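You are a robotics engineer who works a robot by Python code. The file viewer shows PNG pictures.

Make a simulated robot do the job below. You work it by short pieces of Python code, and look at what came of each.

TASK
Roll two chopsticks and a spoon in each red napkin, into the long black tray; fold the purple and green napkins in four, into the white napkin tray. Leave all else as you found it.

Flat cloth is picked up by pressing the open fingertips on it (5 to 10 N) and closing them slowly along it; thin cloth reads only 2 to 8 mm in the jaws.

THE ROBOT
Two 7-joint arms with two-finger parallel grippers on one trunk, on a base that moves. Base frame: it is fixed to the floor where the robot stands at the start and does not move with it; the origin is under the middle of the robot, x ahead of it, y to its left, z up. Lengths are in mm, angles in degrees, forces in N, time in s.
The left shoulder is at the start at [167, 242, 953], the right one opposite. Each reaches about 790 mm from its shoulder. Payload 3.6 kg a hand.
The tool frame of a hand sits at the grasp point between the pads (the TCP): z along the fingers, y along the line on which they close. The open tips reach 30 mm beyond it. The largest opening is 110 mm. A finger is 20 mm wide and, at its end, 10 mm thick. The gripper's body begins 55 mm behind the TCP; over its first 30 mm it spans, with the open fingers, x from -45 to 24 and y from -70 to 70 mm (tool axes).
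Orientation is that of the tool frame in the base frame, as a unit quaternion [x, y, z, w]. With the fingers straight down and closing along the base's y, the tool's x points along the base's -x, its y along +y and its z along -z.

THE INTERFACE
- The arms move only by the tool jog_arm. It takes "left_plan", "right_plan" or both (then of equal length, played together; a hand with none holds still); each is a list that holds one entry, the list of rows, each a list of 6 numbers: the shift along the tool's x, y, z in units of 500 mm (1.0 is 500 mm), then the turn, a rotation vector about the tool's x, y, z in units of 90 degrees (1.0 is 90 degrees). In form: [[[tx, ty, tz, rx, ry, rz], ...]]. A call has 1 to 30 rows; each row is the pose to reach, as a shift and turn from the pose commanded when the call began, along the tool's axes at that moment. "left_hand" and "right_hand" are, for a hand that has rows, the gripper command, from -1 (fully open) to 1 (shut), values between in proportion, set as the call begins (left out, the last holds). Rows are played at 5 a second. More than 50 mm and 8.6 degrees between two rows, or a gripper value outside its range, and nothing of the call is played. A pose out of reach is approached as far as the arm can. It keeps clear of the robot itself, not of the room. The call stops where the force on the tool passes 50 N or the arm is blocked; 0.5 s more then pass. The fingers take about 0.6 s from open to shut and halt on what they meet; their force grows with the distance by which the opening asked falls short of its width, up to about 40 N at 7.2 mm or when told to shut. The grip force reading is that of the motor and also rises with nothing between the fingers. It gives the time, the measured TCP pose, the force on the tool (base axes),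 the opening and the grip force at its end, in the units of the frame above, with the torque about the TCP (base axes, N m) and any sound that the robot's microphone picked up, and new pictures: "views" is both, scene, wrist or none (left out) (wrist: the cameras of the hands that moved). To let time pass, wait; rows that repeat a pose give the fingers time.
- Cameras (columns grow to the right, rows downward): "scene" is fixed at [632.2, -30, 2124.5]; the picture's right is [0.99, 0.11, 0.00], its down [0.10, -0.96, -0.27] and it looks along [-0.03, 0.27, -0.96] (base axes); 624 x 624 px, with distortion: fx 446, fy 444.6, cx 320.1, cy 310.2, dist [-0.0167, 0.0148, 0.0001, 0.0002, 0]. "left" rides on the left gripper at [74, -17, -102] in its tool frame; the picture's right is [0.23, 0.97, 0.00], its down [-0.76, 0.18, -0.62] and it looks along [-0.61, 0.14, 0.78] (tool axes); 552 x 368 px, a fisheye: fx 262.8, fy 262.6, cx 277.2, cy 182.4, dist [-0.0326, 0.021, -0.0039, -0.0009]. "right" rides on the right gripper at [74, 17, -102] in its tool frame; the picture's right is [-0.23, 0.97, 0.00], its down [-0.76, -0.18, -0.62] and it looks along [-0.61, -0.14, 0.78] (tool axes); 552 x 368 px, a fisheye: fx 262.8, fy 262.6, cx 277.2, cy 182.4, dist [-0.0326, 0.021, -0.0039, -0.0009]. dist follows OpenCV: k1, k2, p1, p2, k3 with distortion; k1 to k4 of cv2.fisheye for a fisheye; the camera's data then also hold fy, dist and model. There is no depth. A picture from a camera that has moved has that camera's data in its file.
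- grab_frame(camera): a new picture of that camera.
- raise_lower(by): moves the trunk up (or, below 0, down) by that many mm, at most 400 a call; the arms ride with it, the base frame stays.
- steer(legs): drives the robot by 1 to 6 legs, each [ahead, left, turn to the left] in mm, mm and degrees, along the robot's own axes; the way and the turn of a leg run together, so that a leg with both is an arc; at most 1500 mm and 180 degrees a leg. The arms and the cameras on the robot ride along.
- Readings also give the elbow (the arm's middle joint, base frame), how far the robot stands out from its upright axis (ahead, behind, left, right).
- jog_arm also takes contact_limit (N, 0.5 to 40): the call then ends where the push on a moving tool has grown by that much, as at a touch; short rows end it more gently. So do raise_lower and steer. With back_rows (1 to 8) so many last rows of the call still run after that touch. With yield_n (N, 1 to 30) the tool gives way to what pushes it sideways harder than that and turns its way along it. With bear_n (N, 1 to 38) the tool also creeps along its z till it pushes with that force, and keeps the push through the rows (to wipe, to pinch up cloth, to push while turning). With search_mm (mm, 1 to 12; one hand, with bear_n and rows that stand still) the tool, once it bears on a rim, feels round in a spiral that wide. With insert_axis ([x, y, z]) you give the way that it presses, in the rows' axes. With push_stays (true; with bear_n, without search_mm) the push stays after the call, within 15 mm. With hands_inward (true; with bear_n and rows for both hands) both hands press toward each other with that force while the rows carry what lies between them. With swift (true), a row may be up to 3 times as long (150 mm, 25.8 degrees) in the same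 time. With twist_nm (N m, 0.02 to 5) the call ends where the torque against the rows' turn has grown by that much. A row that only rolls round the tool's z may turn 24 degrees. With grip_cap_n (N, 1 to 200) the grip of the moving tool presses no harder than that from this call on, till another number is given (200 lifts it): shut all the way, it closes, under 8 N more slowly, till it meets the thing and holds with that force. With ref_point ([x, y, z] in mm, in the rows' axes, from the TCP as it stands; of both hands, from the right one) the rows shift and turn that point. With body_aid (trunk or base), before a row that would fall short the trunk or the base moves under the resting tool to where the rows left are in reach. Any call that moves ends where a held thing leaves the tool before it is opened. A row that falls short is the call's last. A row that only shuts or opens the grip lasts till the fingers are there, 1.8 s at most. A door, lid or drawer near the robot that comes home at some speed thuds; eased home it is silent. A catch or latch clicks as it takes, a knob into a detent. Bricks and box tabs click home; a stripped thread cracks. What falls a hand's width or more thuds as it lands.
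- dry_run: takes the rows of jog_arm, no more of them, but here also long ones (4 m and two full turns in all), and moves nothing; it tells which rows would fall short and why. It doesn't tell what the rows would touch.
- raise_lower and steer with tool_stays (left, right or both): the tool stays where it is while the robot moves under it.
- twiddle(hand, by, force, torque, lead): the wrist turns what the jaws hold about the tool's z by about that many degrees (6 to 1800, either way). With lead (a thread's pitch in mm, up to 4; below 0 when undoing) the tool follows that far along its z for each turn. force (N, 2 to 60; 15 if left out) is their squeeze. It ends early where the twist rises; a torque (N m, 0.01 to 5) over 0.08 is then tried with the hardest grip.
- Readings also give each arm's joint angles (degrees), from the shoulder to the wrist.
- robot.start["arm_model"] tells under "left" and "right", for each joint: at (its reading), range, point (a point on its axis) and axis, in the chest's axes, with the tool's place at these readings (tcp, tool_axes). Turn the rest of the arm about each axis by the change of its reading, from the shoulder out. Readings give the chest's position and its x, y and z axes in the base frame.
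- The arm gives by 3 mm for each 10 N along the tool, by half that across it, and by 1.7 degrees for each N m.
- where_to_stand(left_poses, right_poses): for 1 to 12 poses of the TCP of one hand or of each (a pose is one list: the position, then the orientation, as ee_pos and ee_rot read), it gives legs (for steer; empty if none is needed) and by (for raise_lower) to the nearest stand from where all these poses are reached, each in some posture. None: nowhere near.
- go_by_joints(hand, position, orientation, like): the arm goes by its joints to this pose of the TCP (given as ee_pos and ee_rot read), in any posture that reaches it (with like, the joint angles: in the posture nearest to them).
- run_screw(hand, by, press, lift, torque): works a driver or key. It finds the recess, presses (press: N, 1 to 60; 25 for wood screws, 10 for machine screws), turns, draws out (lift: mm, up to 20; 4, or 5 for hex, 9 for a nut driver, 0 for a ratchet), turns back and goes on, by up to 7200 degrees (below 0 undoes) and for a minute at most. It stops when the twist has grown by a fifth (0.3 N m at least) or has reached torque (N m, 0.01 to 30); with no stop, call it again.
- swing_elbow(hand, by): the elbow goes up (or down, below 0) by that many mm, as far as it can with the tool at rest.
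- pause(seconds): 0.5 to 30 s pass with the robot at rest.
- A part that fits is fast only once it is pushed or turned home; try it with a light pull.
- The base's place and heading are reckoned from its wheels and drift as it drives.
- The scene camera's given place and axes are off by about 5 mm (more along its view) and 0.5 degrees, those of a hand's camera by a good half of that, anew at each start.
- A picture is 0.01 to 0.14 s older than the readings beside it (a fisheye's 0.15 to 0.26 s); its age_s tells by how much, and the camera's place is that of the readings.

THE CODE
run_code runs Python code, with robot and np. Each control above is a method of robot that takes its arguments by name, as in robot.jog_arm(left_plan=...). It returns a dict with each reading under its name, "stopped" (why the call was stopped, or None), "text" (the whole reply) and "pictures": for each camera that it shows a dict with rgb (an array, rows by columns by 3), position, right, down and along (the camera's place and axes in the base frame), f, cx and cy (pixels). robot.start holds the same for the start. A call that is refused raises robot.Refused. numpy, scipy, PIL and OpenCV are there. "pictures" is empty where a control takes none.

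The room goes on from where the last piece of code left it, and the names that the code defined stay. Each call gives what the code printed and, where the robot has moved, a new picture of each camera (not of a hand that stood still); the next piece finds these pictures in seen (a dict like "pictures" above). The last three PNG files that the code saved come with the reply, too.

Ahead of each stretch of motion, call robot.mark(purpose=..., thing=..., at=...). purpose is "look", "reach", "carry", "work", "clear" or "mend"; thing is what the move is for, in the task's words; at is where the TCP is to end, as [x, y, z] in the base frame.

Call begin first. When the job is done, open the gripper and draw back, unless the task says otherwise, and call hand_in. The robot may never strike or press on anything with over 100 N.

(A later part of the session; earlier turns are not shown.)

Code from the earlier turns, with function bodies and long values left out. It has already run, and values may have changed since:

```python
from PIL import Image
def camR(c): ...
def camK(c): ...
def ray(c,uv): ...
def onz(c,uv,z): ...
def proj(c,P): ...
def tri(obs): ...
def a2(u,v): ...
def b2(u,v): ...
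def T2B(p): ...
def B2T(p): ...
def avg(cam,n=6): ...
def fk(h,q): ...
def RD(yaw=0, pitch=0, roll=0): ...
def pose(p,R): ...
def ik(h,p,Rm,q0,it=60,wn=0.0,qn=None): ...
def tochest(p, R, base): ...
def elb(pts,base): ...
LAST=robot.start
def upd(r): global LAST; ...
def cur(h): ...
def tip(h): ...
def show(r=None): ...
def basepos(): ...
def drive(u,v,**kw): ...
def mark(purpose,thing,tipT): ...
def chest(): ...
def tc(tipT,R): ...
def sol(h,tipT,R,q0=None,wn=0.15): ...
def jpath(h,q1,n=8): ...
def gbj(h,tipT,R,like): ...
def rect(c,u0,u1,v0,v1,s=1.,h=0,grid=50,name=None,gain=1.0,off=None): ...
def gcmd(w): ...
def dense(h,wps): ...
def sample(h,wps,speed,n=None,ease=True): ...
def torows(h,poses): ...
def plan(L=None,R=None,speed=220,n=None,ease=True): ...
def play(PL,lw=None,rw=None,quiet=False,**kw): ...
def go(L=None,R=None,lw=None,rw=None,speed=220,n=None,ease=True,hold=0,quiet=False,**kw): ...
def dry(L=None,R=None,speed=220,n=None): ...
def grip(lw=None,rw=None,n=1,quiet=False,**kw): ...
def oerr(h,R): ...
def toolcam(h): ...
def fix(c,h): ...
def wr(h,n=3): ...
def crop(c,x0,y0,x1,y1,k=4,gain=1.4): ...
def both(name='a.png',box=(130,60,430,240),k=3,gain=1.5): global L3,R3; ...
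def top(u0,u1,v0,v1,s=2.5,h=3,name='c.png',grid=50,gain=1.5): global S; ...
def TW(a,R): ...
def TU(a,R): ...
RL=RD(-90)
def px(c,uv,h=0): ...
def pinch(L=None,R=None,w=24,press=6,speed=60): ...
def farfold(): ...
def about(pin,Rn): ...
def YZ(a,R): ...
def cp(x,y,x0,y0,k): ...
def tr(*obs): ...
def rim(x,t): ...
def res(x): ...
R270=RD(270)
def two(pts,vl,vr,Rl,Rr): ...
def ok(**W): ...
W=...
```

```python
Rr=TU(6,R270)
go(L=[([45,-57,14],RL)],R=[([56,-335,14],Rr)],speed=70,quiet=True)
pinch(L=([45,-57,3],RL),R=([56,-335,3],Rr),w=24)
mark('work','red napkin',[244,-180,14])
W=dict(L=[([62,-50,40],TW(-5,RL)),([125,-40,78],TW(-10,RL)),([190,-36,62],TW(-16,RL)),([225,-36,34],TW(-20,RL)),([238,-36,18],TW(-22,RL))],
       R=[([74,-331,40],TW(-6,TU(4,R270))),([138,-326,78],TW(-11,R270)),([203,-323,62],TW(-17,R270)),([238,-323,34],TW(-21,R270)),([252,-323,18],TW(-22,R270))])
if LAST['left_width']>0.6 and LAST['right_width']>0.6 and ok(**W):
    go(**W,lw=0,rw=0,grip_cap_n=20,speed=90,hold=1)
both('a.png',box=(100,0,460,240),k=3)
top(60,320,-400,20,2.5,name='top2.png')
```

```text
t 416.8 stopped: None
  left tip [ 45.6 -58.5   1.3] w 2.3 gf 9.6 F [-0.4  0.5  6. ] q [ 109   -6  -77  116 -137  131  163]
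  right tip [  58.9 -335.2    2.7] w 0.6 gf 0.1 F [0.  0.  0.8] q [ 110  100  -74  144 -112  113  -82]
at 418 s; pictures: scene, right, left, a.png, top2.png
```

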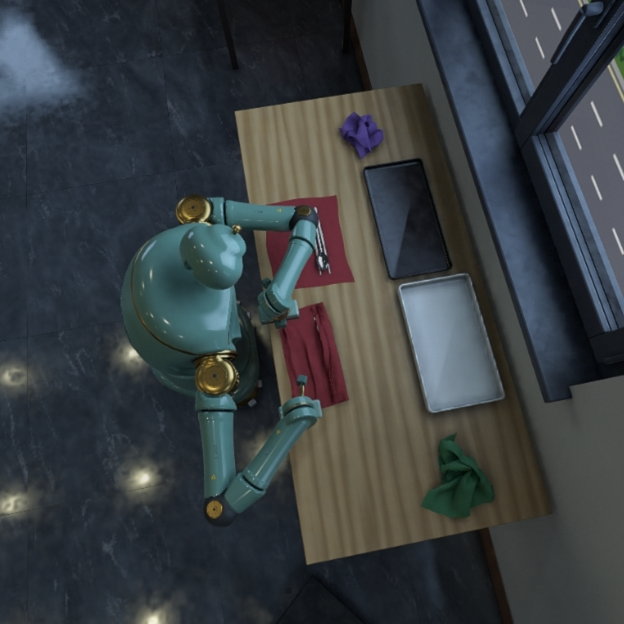

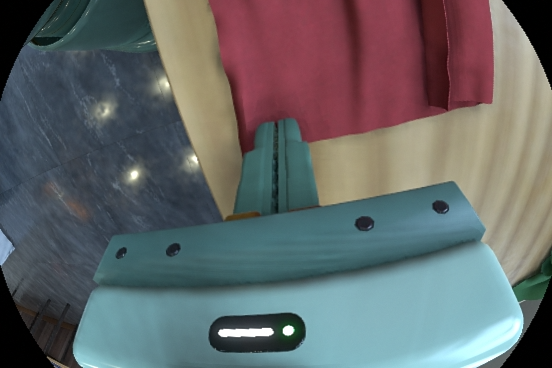

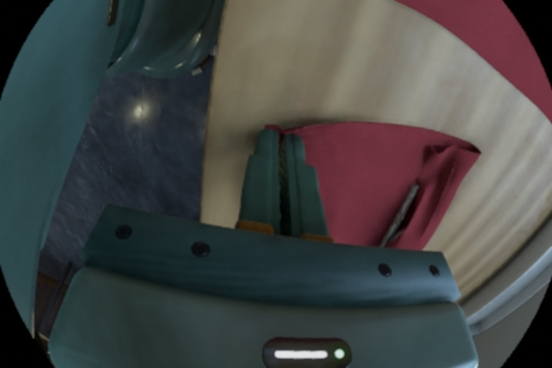

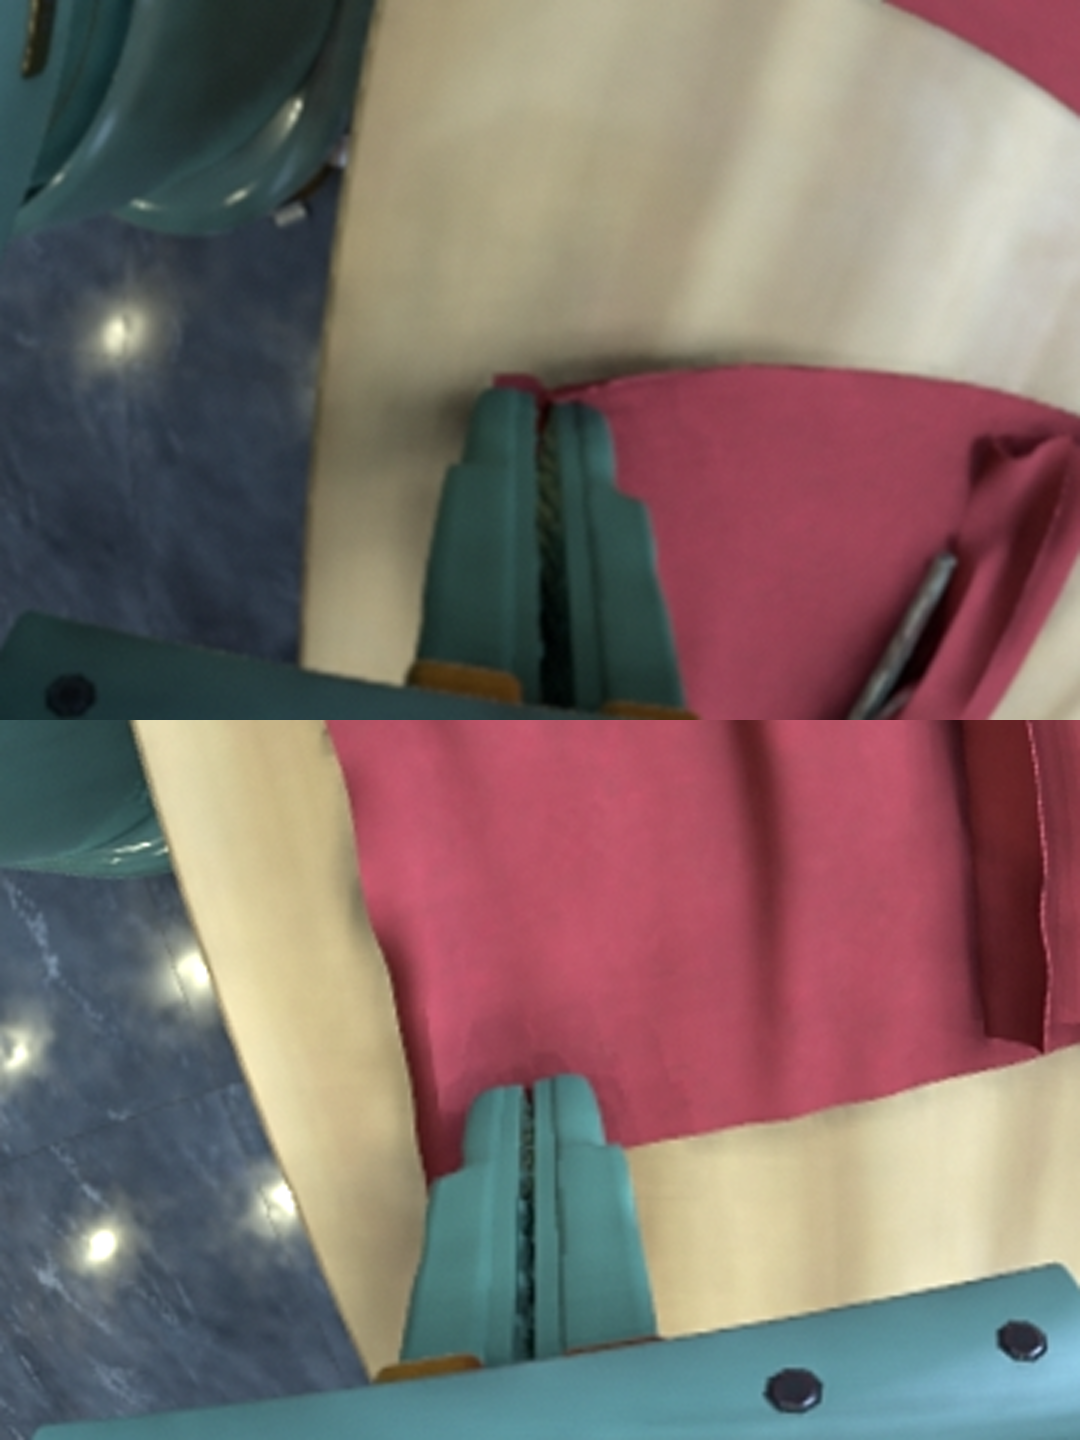

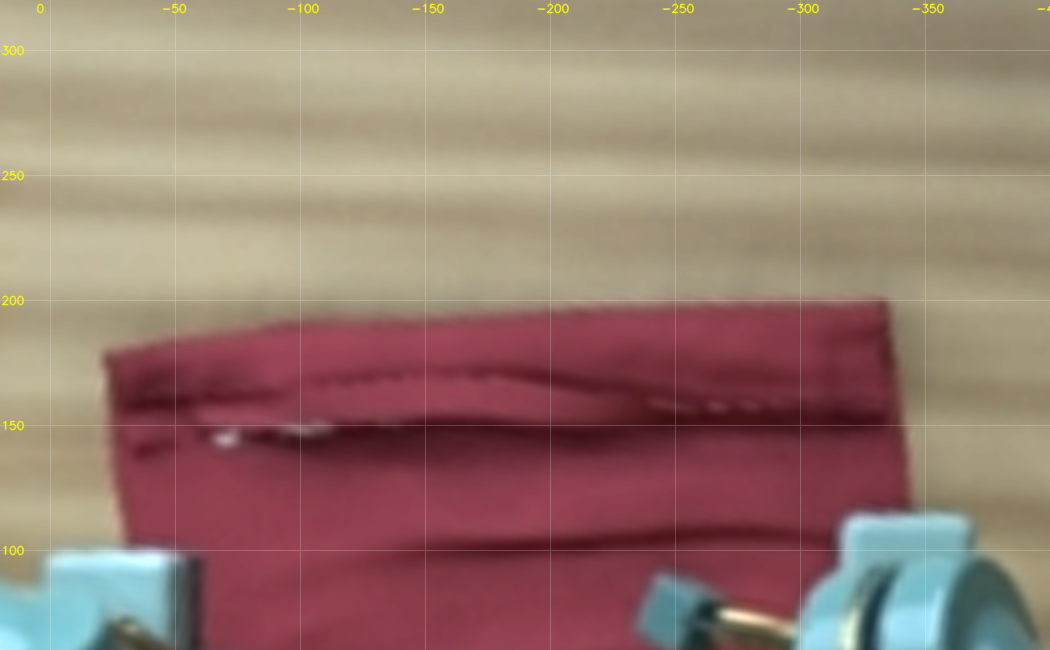

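```python
Rr=TU(13,R270)
mark('mend','red napkin',[56,-333,2])
if ok(R=[([56,-333,12],Rr),([56,-333,-3],Rr)]):
    go(R=[([57,-334,12],TU(9,R270))],speed=50,quiet=True)
    go(R=[([56,-333,9],Rr)],rw=24,speed=50,n=3,quiet=True)
    pinch(R=([56,-333,4],Rr),w=24)
    R3=wr('right',3);Image.fromarray(crop(R3,170,30,400,220,k=4,gain=1.5)).save('a.png')
```

```text
3 every row is in reach
t 423.1 stopped: None
  left tip [ 45.5 -58.5   1.3] w 2.3 gf 10.3 F [-0.1  0.   6.2] q [ 109   -6  -77  116 -137  131  163]
  right tip [  56.6 -331.8    2.6] w 3.8 gf 6.4 F [-0.8  0.4  7.7] q [ 111  104  -75  142 -105  107  -85]
at 423 s; pictures: scene, right, a.png
```

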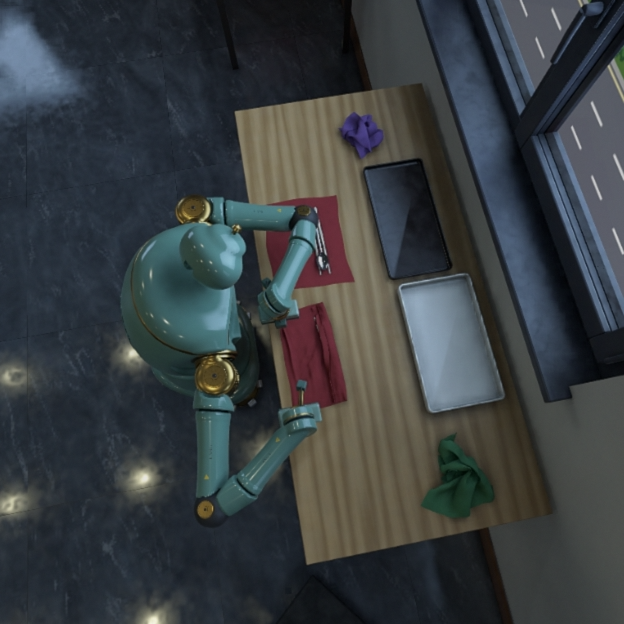

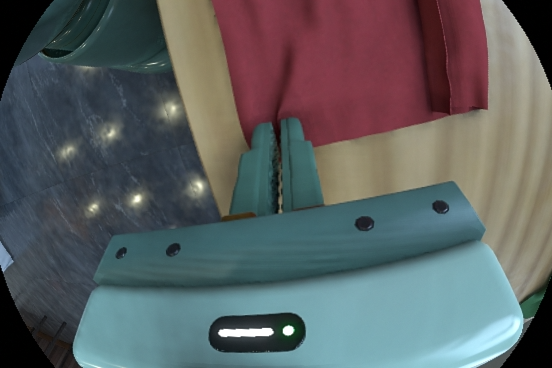

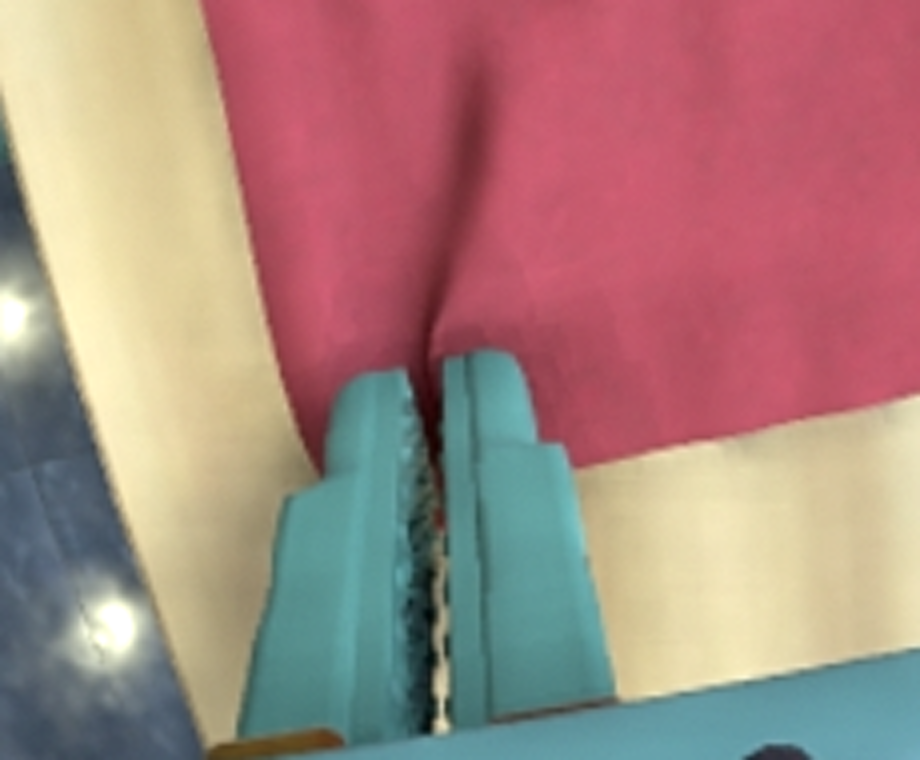

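```python
mark('work','red napkin',[244,-180,14])
grip(lw=0,rw=0,n=1,grip_cap_n=20,quiet=True)
Rq=TU(10,R270)
W=dict(L=[([62,-50,40],TW(-5,RL)),([125,-40,78],TW(-10,RL)),([190,-36,62],TW(-16,RL)),([225,-36,34],TW(-20,RL)),([238,-36,18],TW(-22,RL))],
       R=[([74,-328,40],TW(-6,Rr)),([138,-323,78],TW(-11,Rq)),([203,-320,62],TW(-17,Rq)),([238,-320,34],TW(-21,Rq)),([252,-320,18],TW(-22,Rq))])
if ok(**W):
    go(**W,speed=90,hold=1)
both('a.png',box=(100,0,460,240),k=3)
top(60,320,-400,20,2.5,name='top2.png')
```

```text
7 every row is in reach
t 427.2 stopped: None
  left tip [235.8 -37.2  16.7] w 2.3 gf 19.0 F [-0.  -6.5  0.4] q [ 118   -4  -85   60 -118  132  108]
  right tip [ 254.1 -318.5   18.7] w 1.7 gf 20.7 F [0.4 7.6 0.3] q [ 116   55  -83   82 -128  146 -113]
at 428 s; pictures: scene, right, left, a.png, top2.png
```

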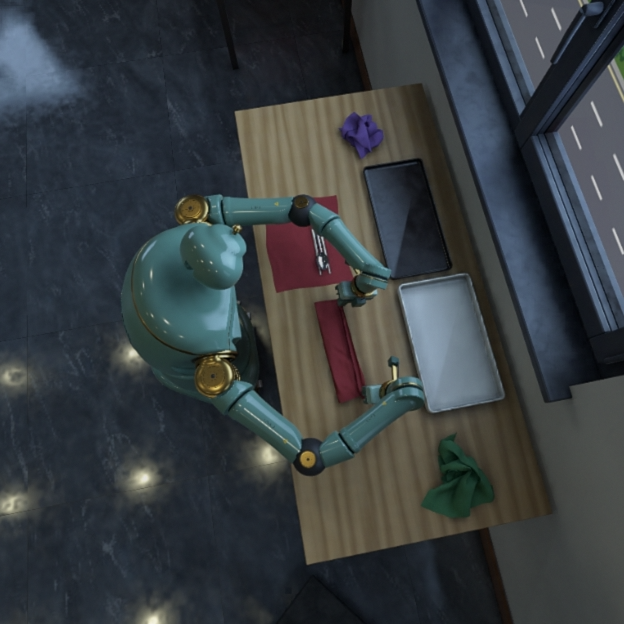

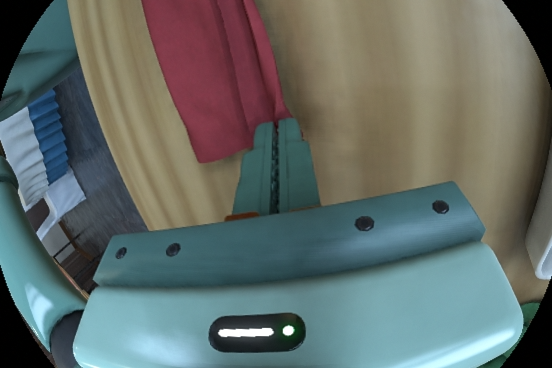

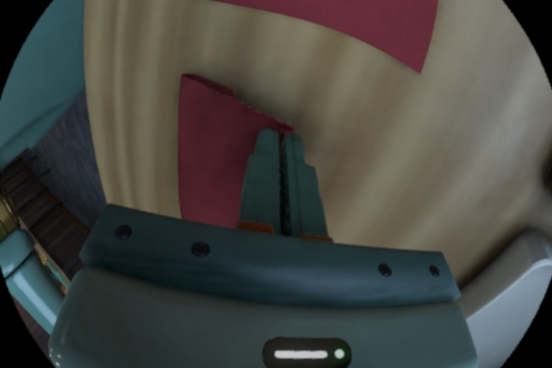

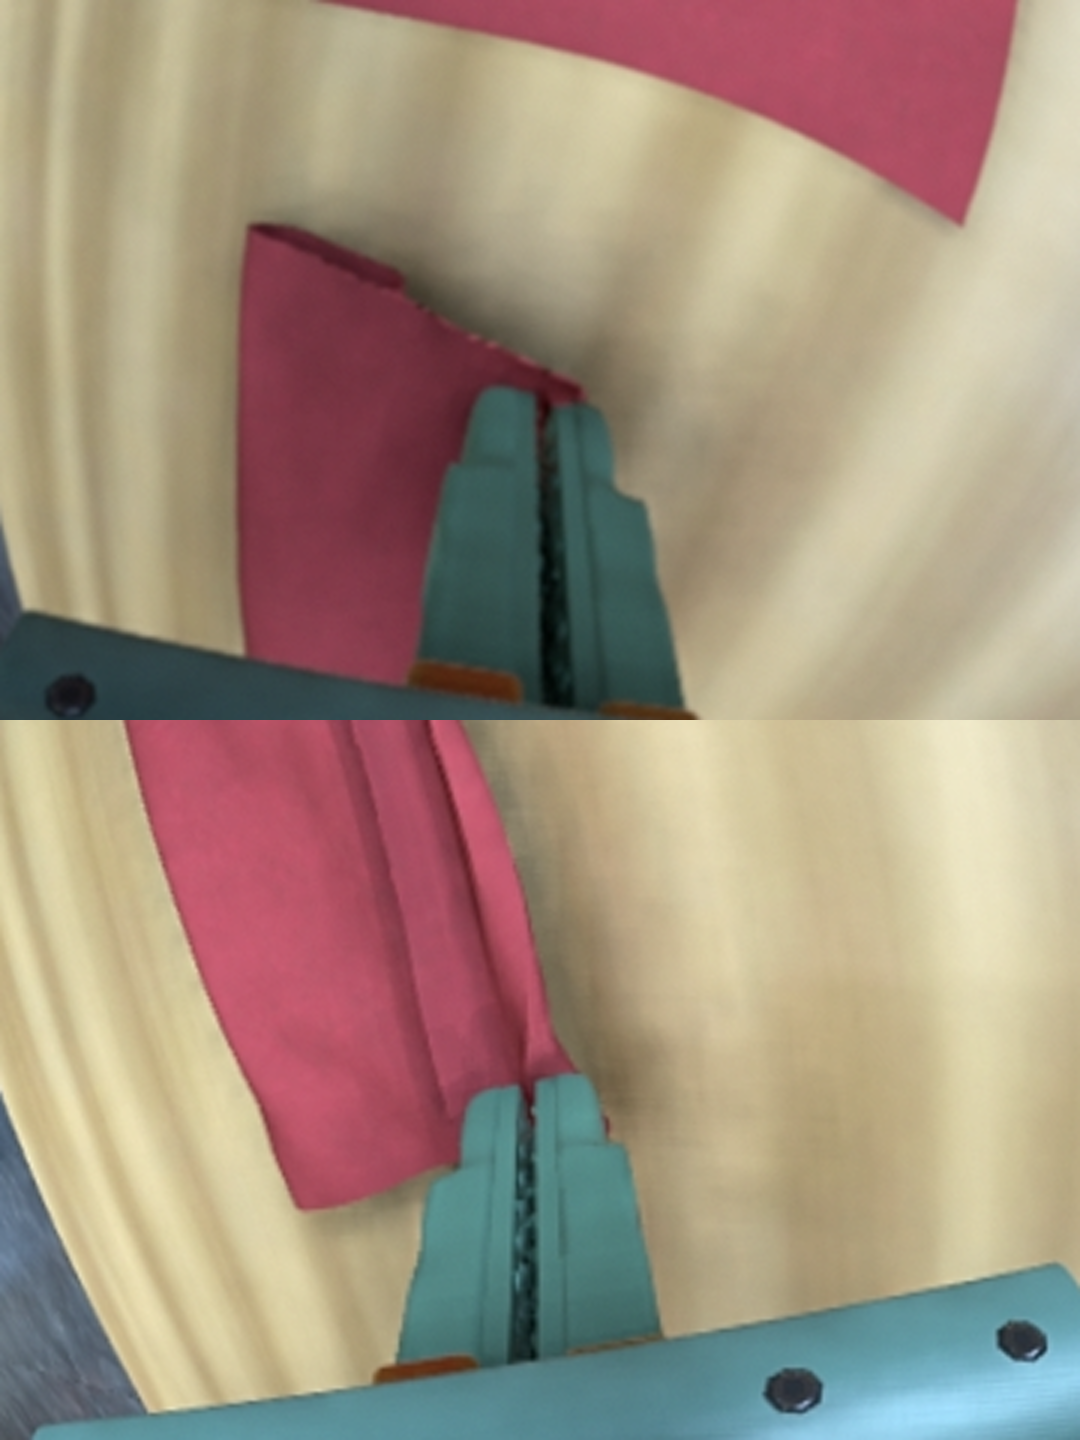

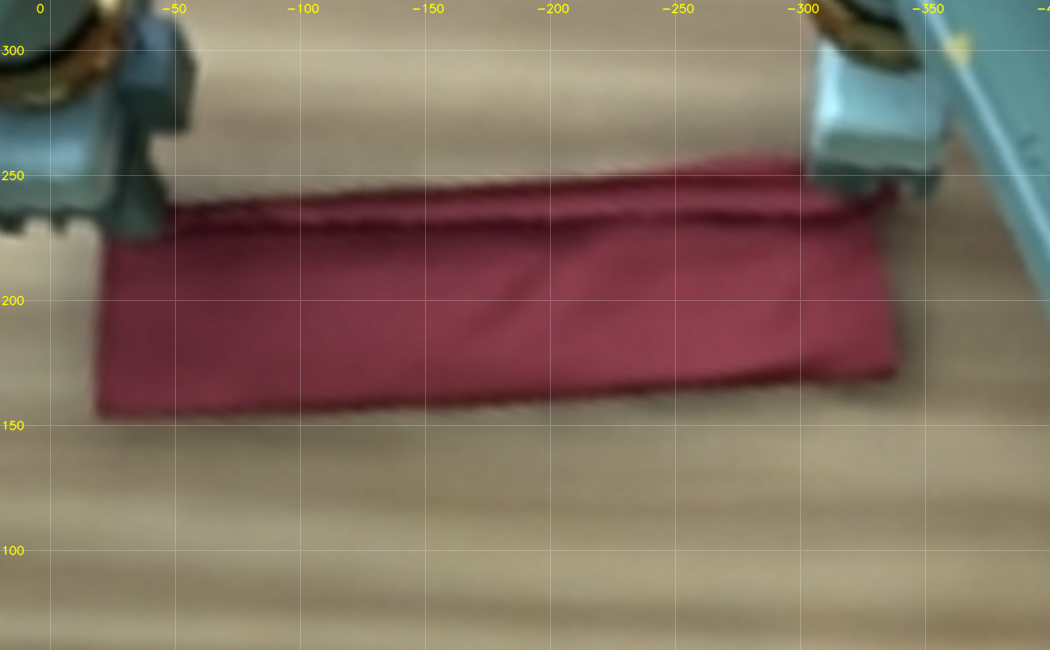

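```python
go(L=[([240,-40,8],TW(-22,RL))],R=[([257,-316,10],TW(-22,Rq))],speed=40,quiet=True)
grip(lw=22,rw=22,n=2,quiet=True)
mark('reach','red napkin roll',[185,-180,3])
W=dict(L=[([256,-40,22],TW(-20,RL)),([240,-34,52],TW(-10,RL)),([180,-28,45],RL)],R=[([273,-316,24],TW(-20,Rq)),([255,-322,54],TW(-10,TU(5,R270))),([192,-330,45],R270)])
if ok(**W):
    go(**W,speed=110,quiet=True)
    grip(lw=60,rw=60,n=2)
    L3=wr('left',4);R3=wr('right',4)
    Image.fromarray(np.hstack([rect(L3,130,290,-110,10,4.5,h=8,grid=10,gain=1.8),rect(R3,130,290,-380,-260,4.5,h=8,grid=10,gain=1.5)])).save('a.png')
    Image.fromarray(np.vstack([crop(L3,170,40,390,200,k=4,gain=1.9),crop(R3,170,0,390,160,k=4,gain=1.5)])).save('b.png')
    top(60,320,-400,20,2.5,name='top2.png')
```

```text
5 every row is in reach
t 433.7 stopped: None
  left tip [181.8 -27.5  45.4] w 60.4 gf 0.0 F [-0.5 -0.8 -0.3] q [ 118    4  -77   97 -130  128  137]
  right tip [ 189.3 -332.4   44.4] w 60.0 gf 0.0 F [ 0.6 -0.2  0.5] q [ 114   73  -72  119 -131  134  -92]
at 434 s; pictures: scene, right, left, a.png, b.png, top2.png
```

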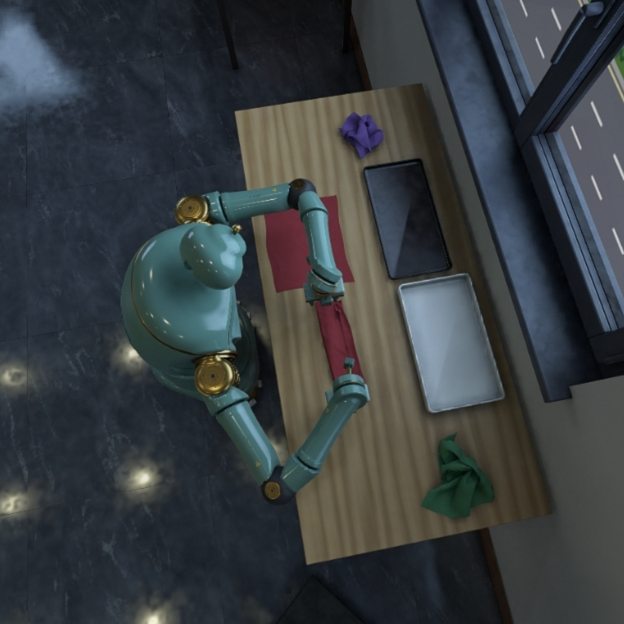

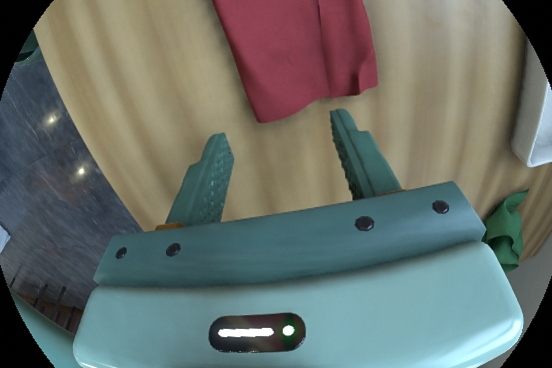

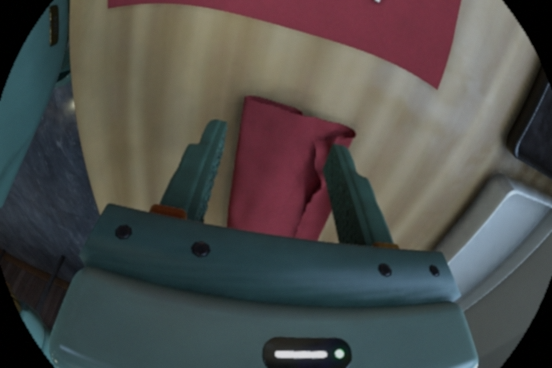

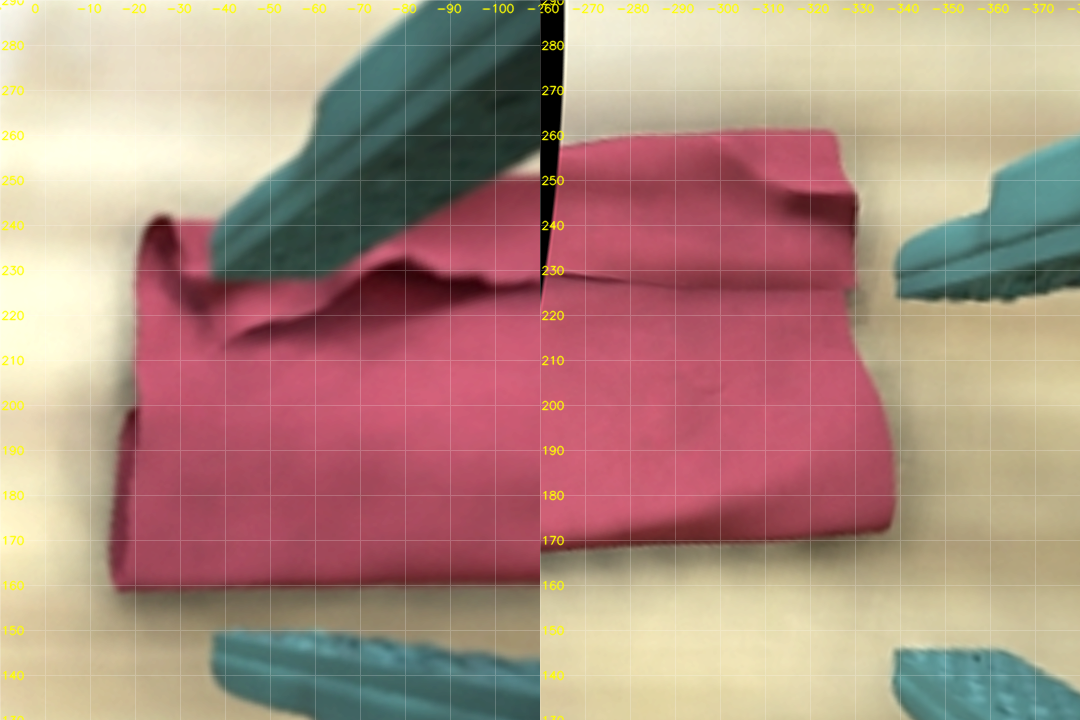

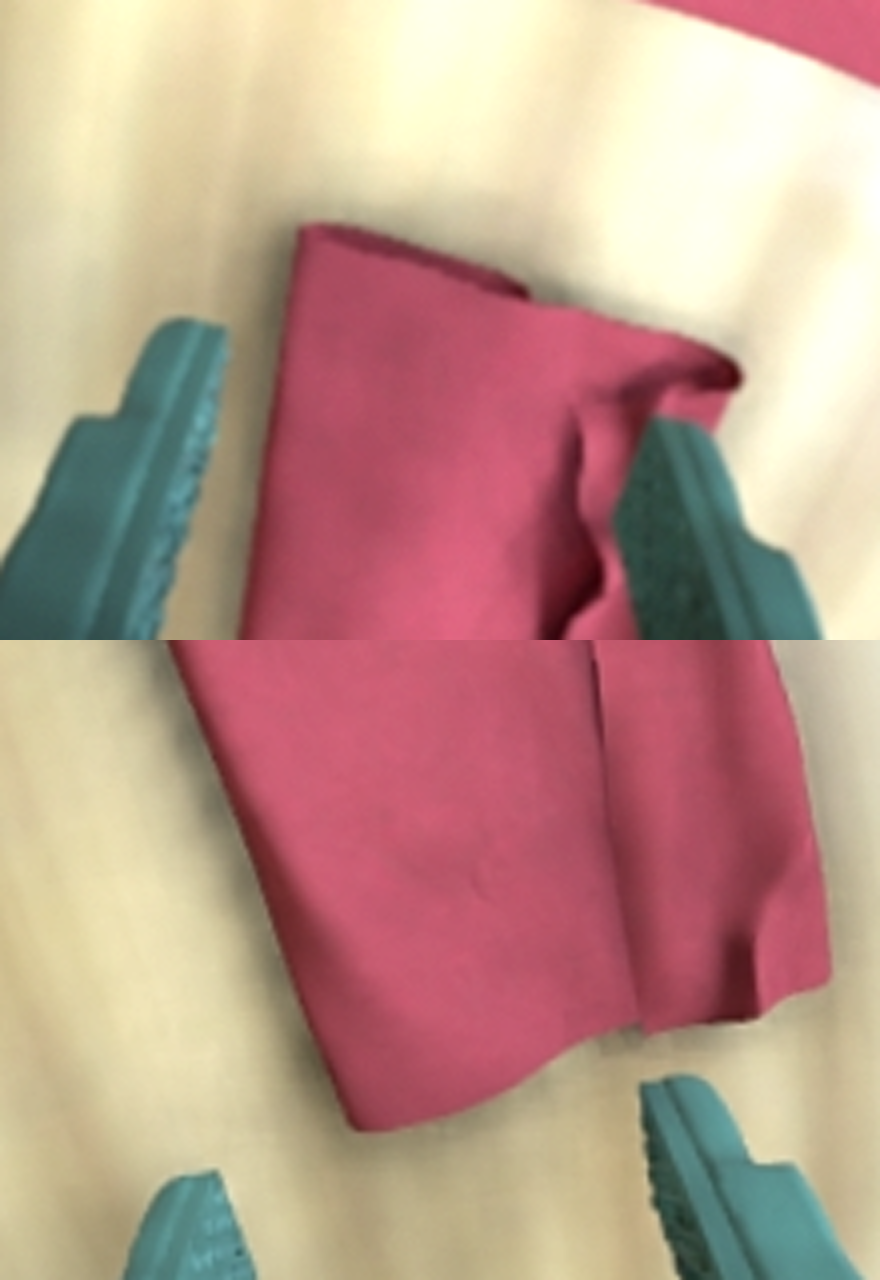

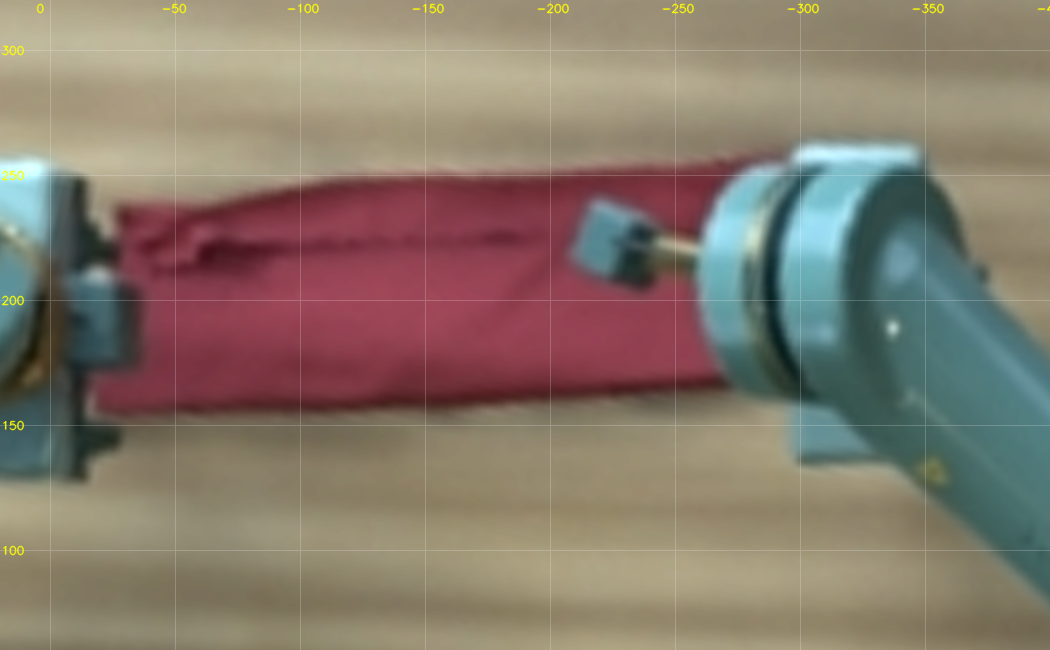

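```python
go(L=[([179.5,-30,22],RL)],R=[([191.5,-324,22],R270)],lw=48,rw=48,speed=70,hold=1,quiet=True)
go(L=[([179.5,-30,2.5],RL)],R=[([191.5,-324,2.5],R270)],speed=40,hold=1,contact_limit=4)
L3=wr('left',3);R3=wr('right',3)
Image.fromarray(np.vstack([crop(L3,170,40,390,200,k=4,gain=1.9),crop(R3,170,20,390,180,k=4,gain=1.5)])).save('b.png')
```

```text
t 437.1 stopped: None
  left tip [177.9 -29.5   3.6] w 48.1 gf 0.0 F [ 0.5 -0.8  0.3] q [ 114    5  -80  100 -133  124  140]
  right tip [ 190.6 -323.     1.7] w 47.6 gf 0.0 F [ 0.7 -1.1  0.7] q [ 107   73  -72  121 -130  126  -86]
at 437 s; pictures: scene, right, left, b.png
```

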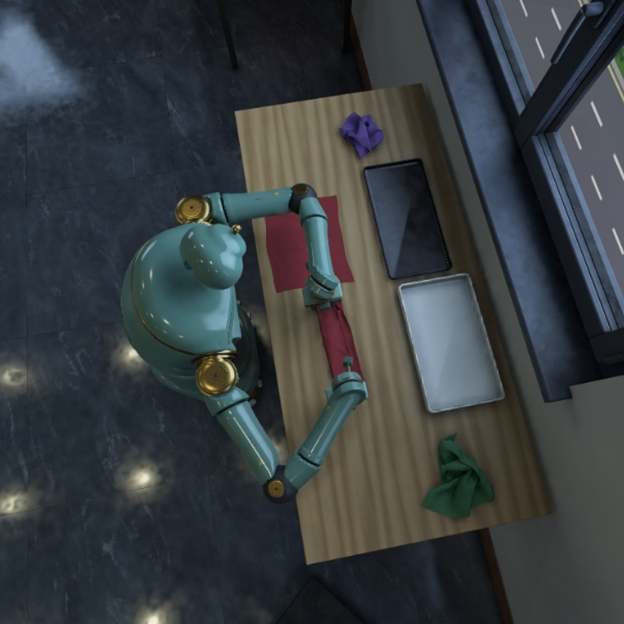

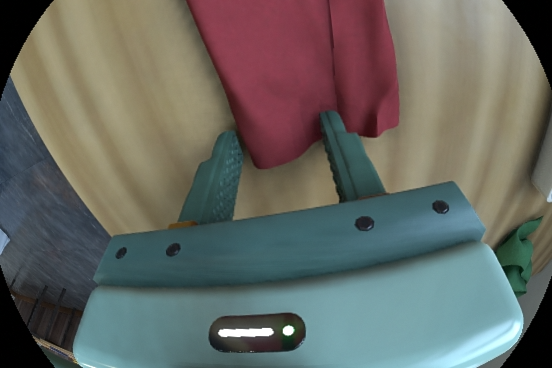

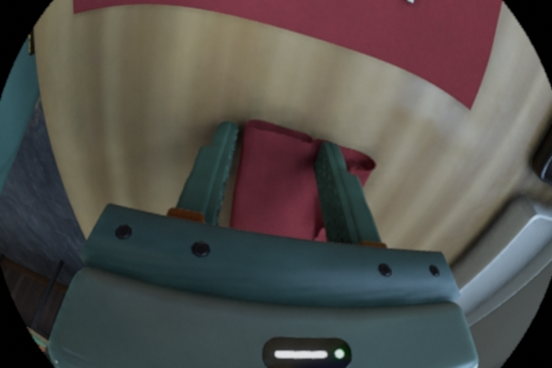

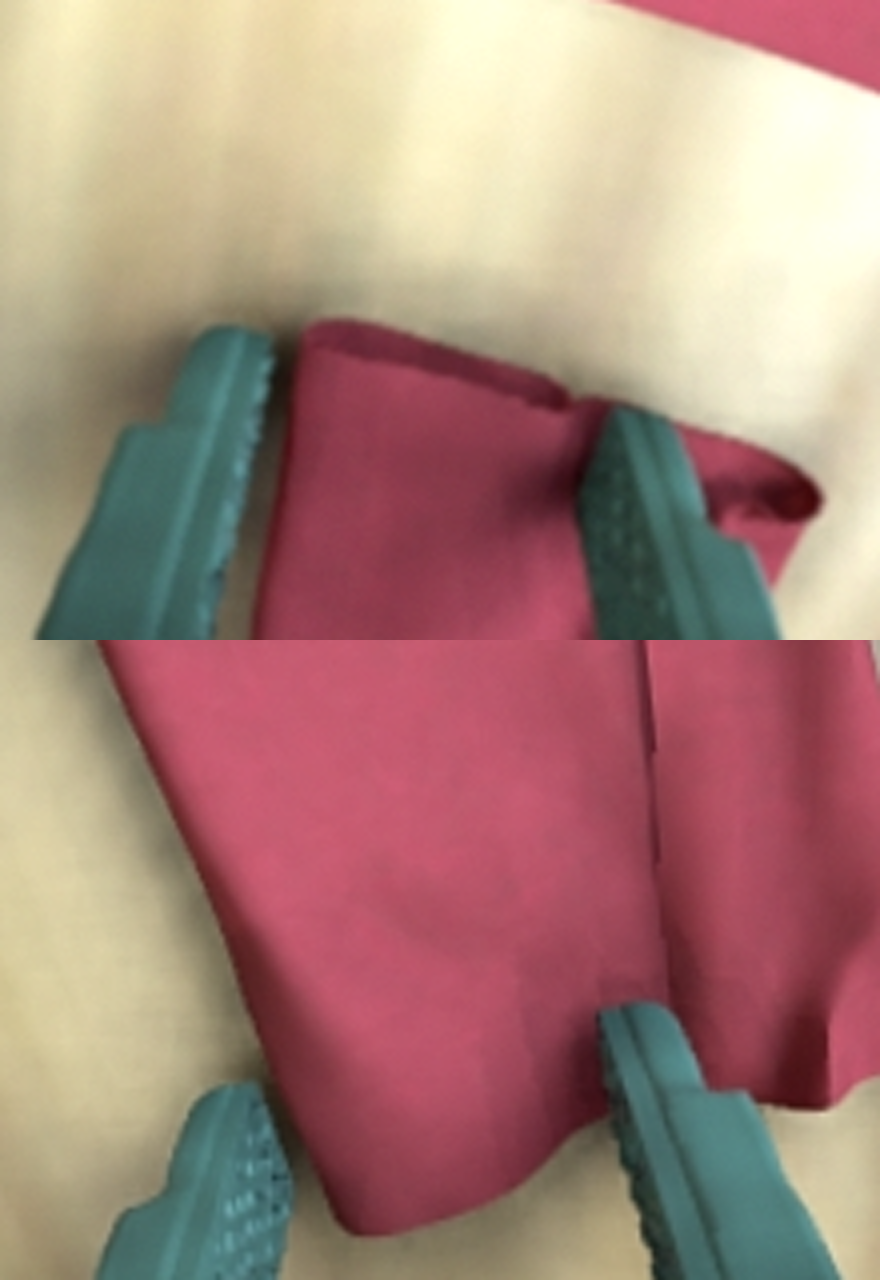

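```python
go(L=[([178.5,-29.5,1.5],RL)],speed=30,quiet=True)
grip(lw=22,rw=22,n=3,grip_cap_n=6)
L3=wr('left',3);R3=wr('right',3)
Image.fromarray(np.vstack([crop(L3,170,40,390,200,k=4,gain=1.9),crop(R3,170,20,390,180,k=4,gain=1.5)])).save('b.png')
```

```text
t 440.8 stopped: None
  left tip [179.2 -30.    2.5] w 21.2 gf 0.1 F [0.4 0.8 0.2] q [ 114    4  -80   99 -133  124  140]
  right tip [ 190.4 -323.1    1.6] w 22.1 gf 0.1 F [-0.  -0.5  0.3] q [ 107   73  -72  121 -130  126  -86]
at 441 s; pictures: scene, right, left, b.png
```

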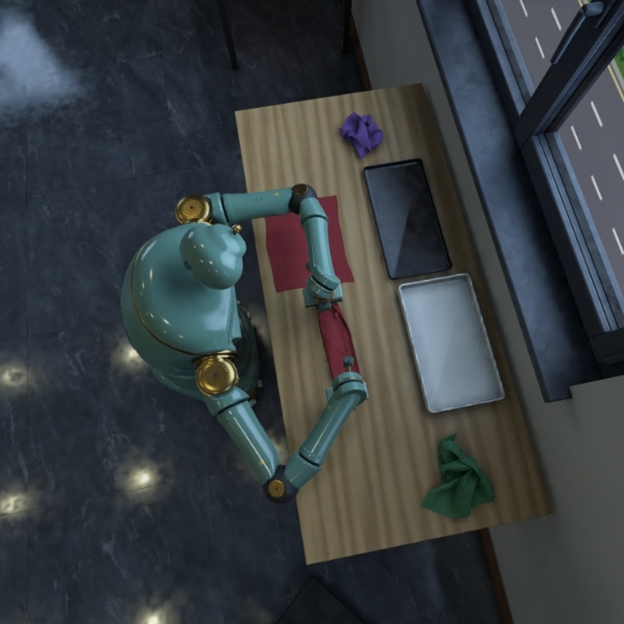

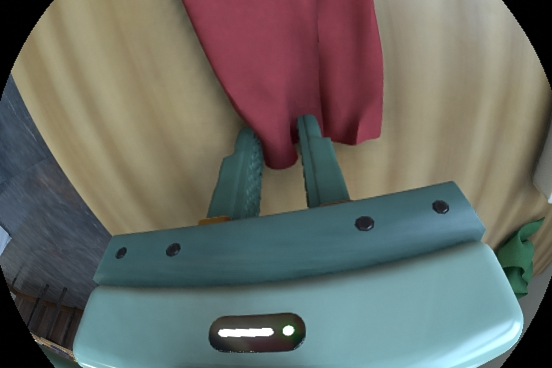

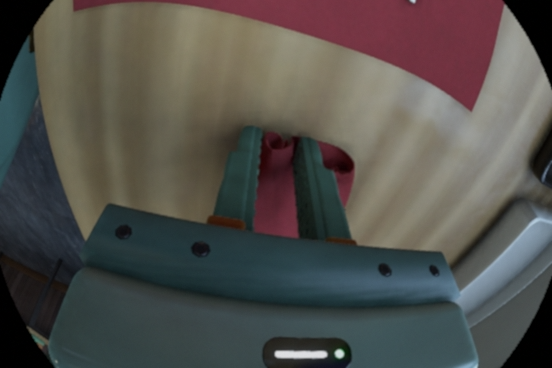

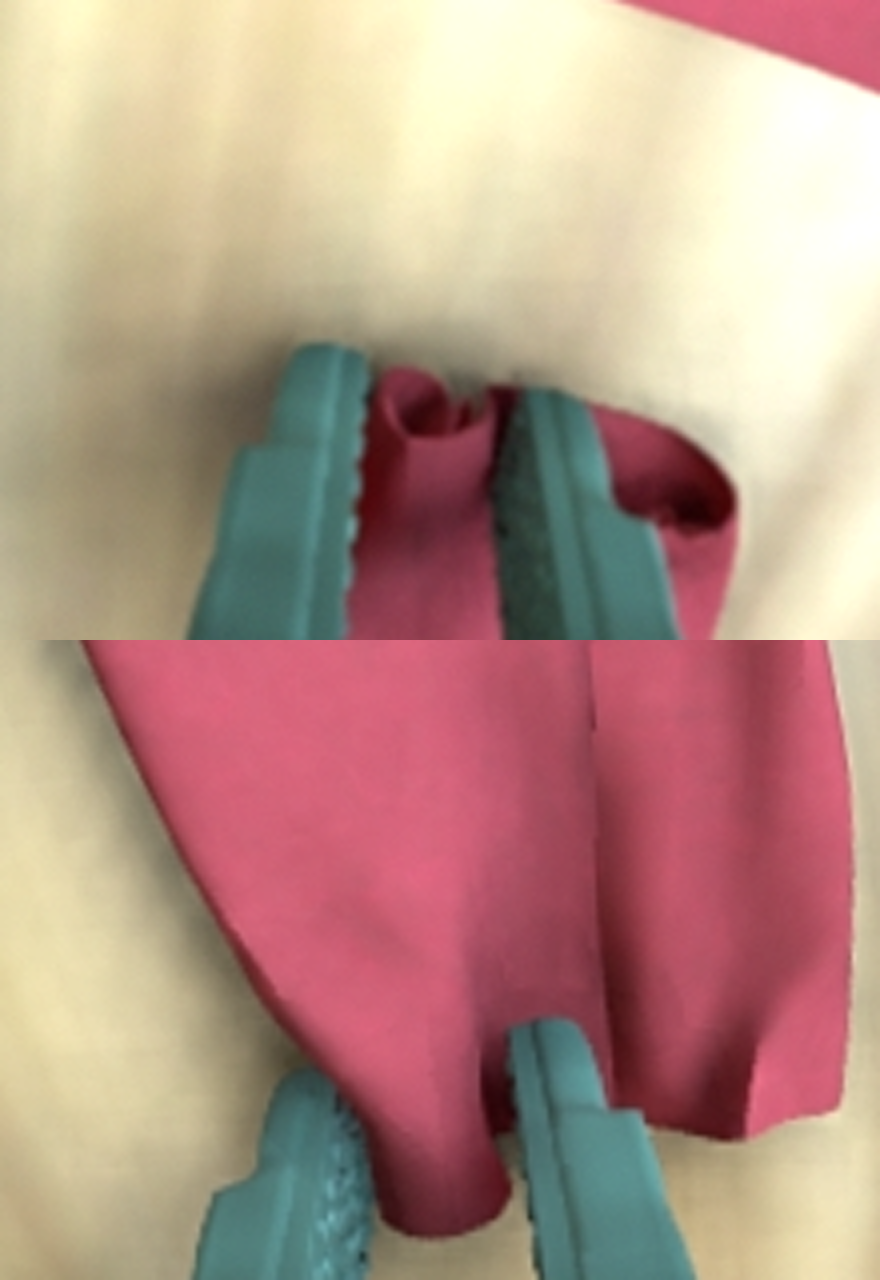

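```python
grip(lw=0,rw=0,n=3,grip_cap_n=7)
mark('carry','red napkin roll',[185,-177,45])
go(L=[([181,-29,45],RL)],R=[([188,-324,45],R270)],speed=45,hold=3)
L3=wr('left',3);R3=wr('right',3)
Image.fromarray(np.vstack([crop(L3,170,40,390,200,k=4,gain=1.9),crop(R3,170,0,390,180,k=4,gain=1.5)])).save('b.png')
top(60,320,-400,20,2.5,h=45,name='top2.png')
```

```text
t 442.4 stopped: None
  left tip [178.  -30.7   1.9] w 4.5 gf 7.9 F [ 0.8 -0.1  1.1] q [ 113    4  -80   99 -133  124  141]
  right tip [ 190.5 -323.1    2. ] w 7.1 gf 6.7 F [-0.4 -0.3  1.5] q [ 107   73  -72  121 -130  126  -86]
t 444.3 stopped: None
  left tip [181.7 -28.4  45.1] w 4.4 gf 7.3 F [0.  0.7 0. ] q [ 119    4  -78   97 -130  128  137]
  right tip [ 189.3 -324.    45.3] w 6.8 gf 5.8 F [ 0.1  0.9 -0.1] q [ 115   72  -72  119 -131  135  -91]
at 445 s; pictures: scene, right, left, b.png, top2.png
```

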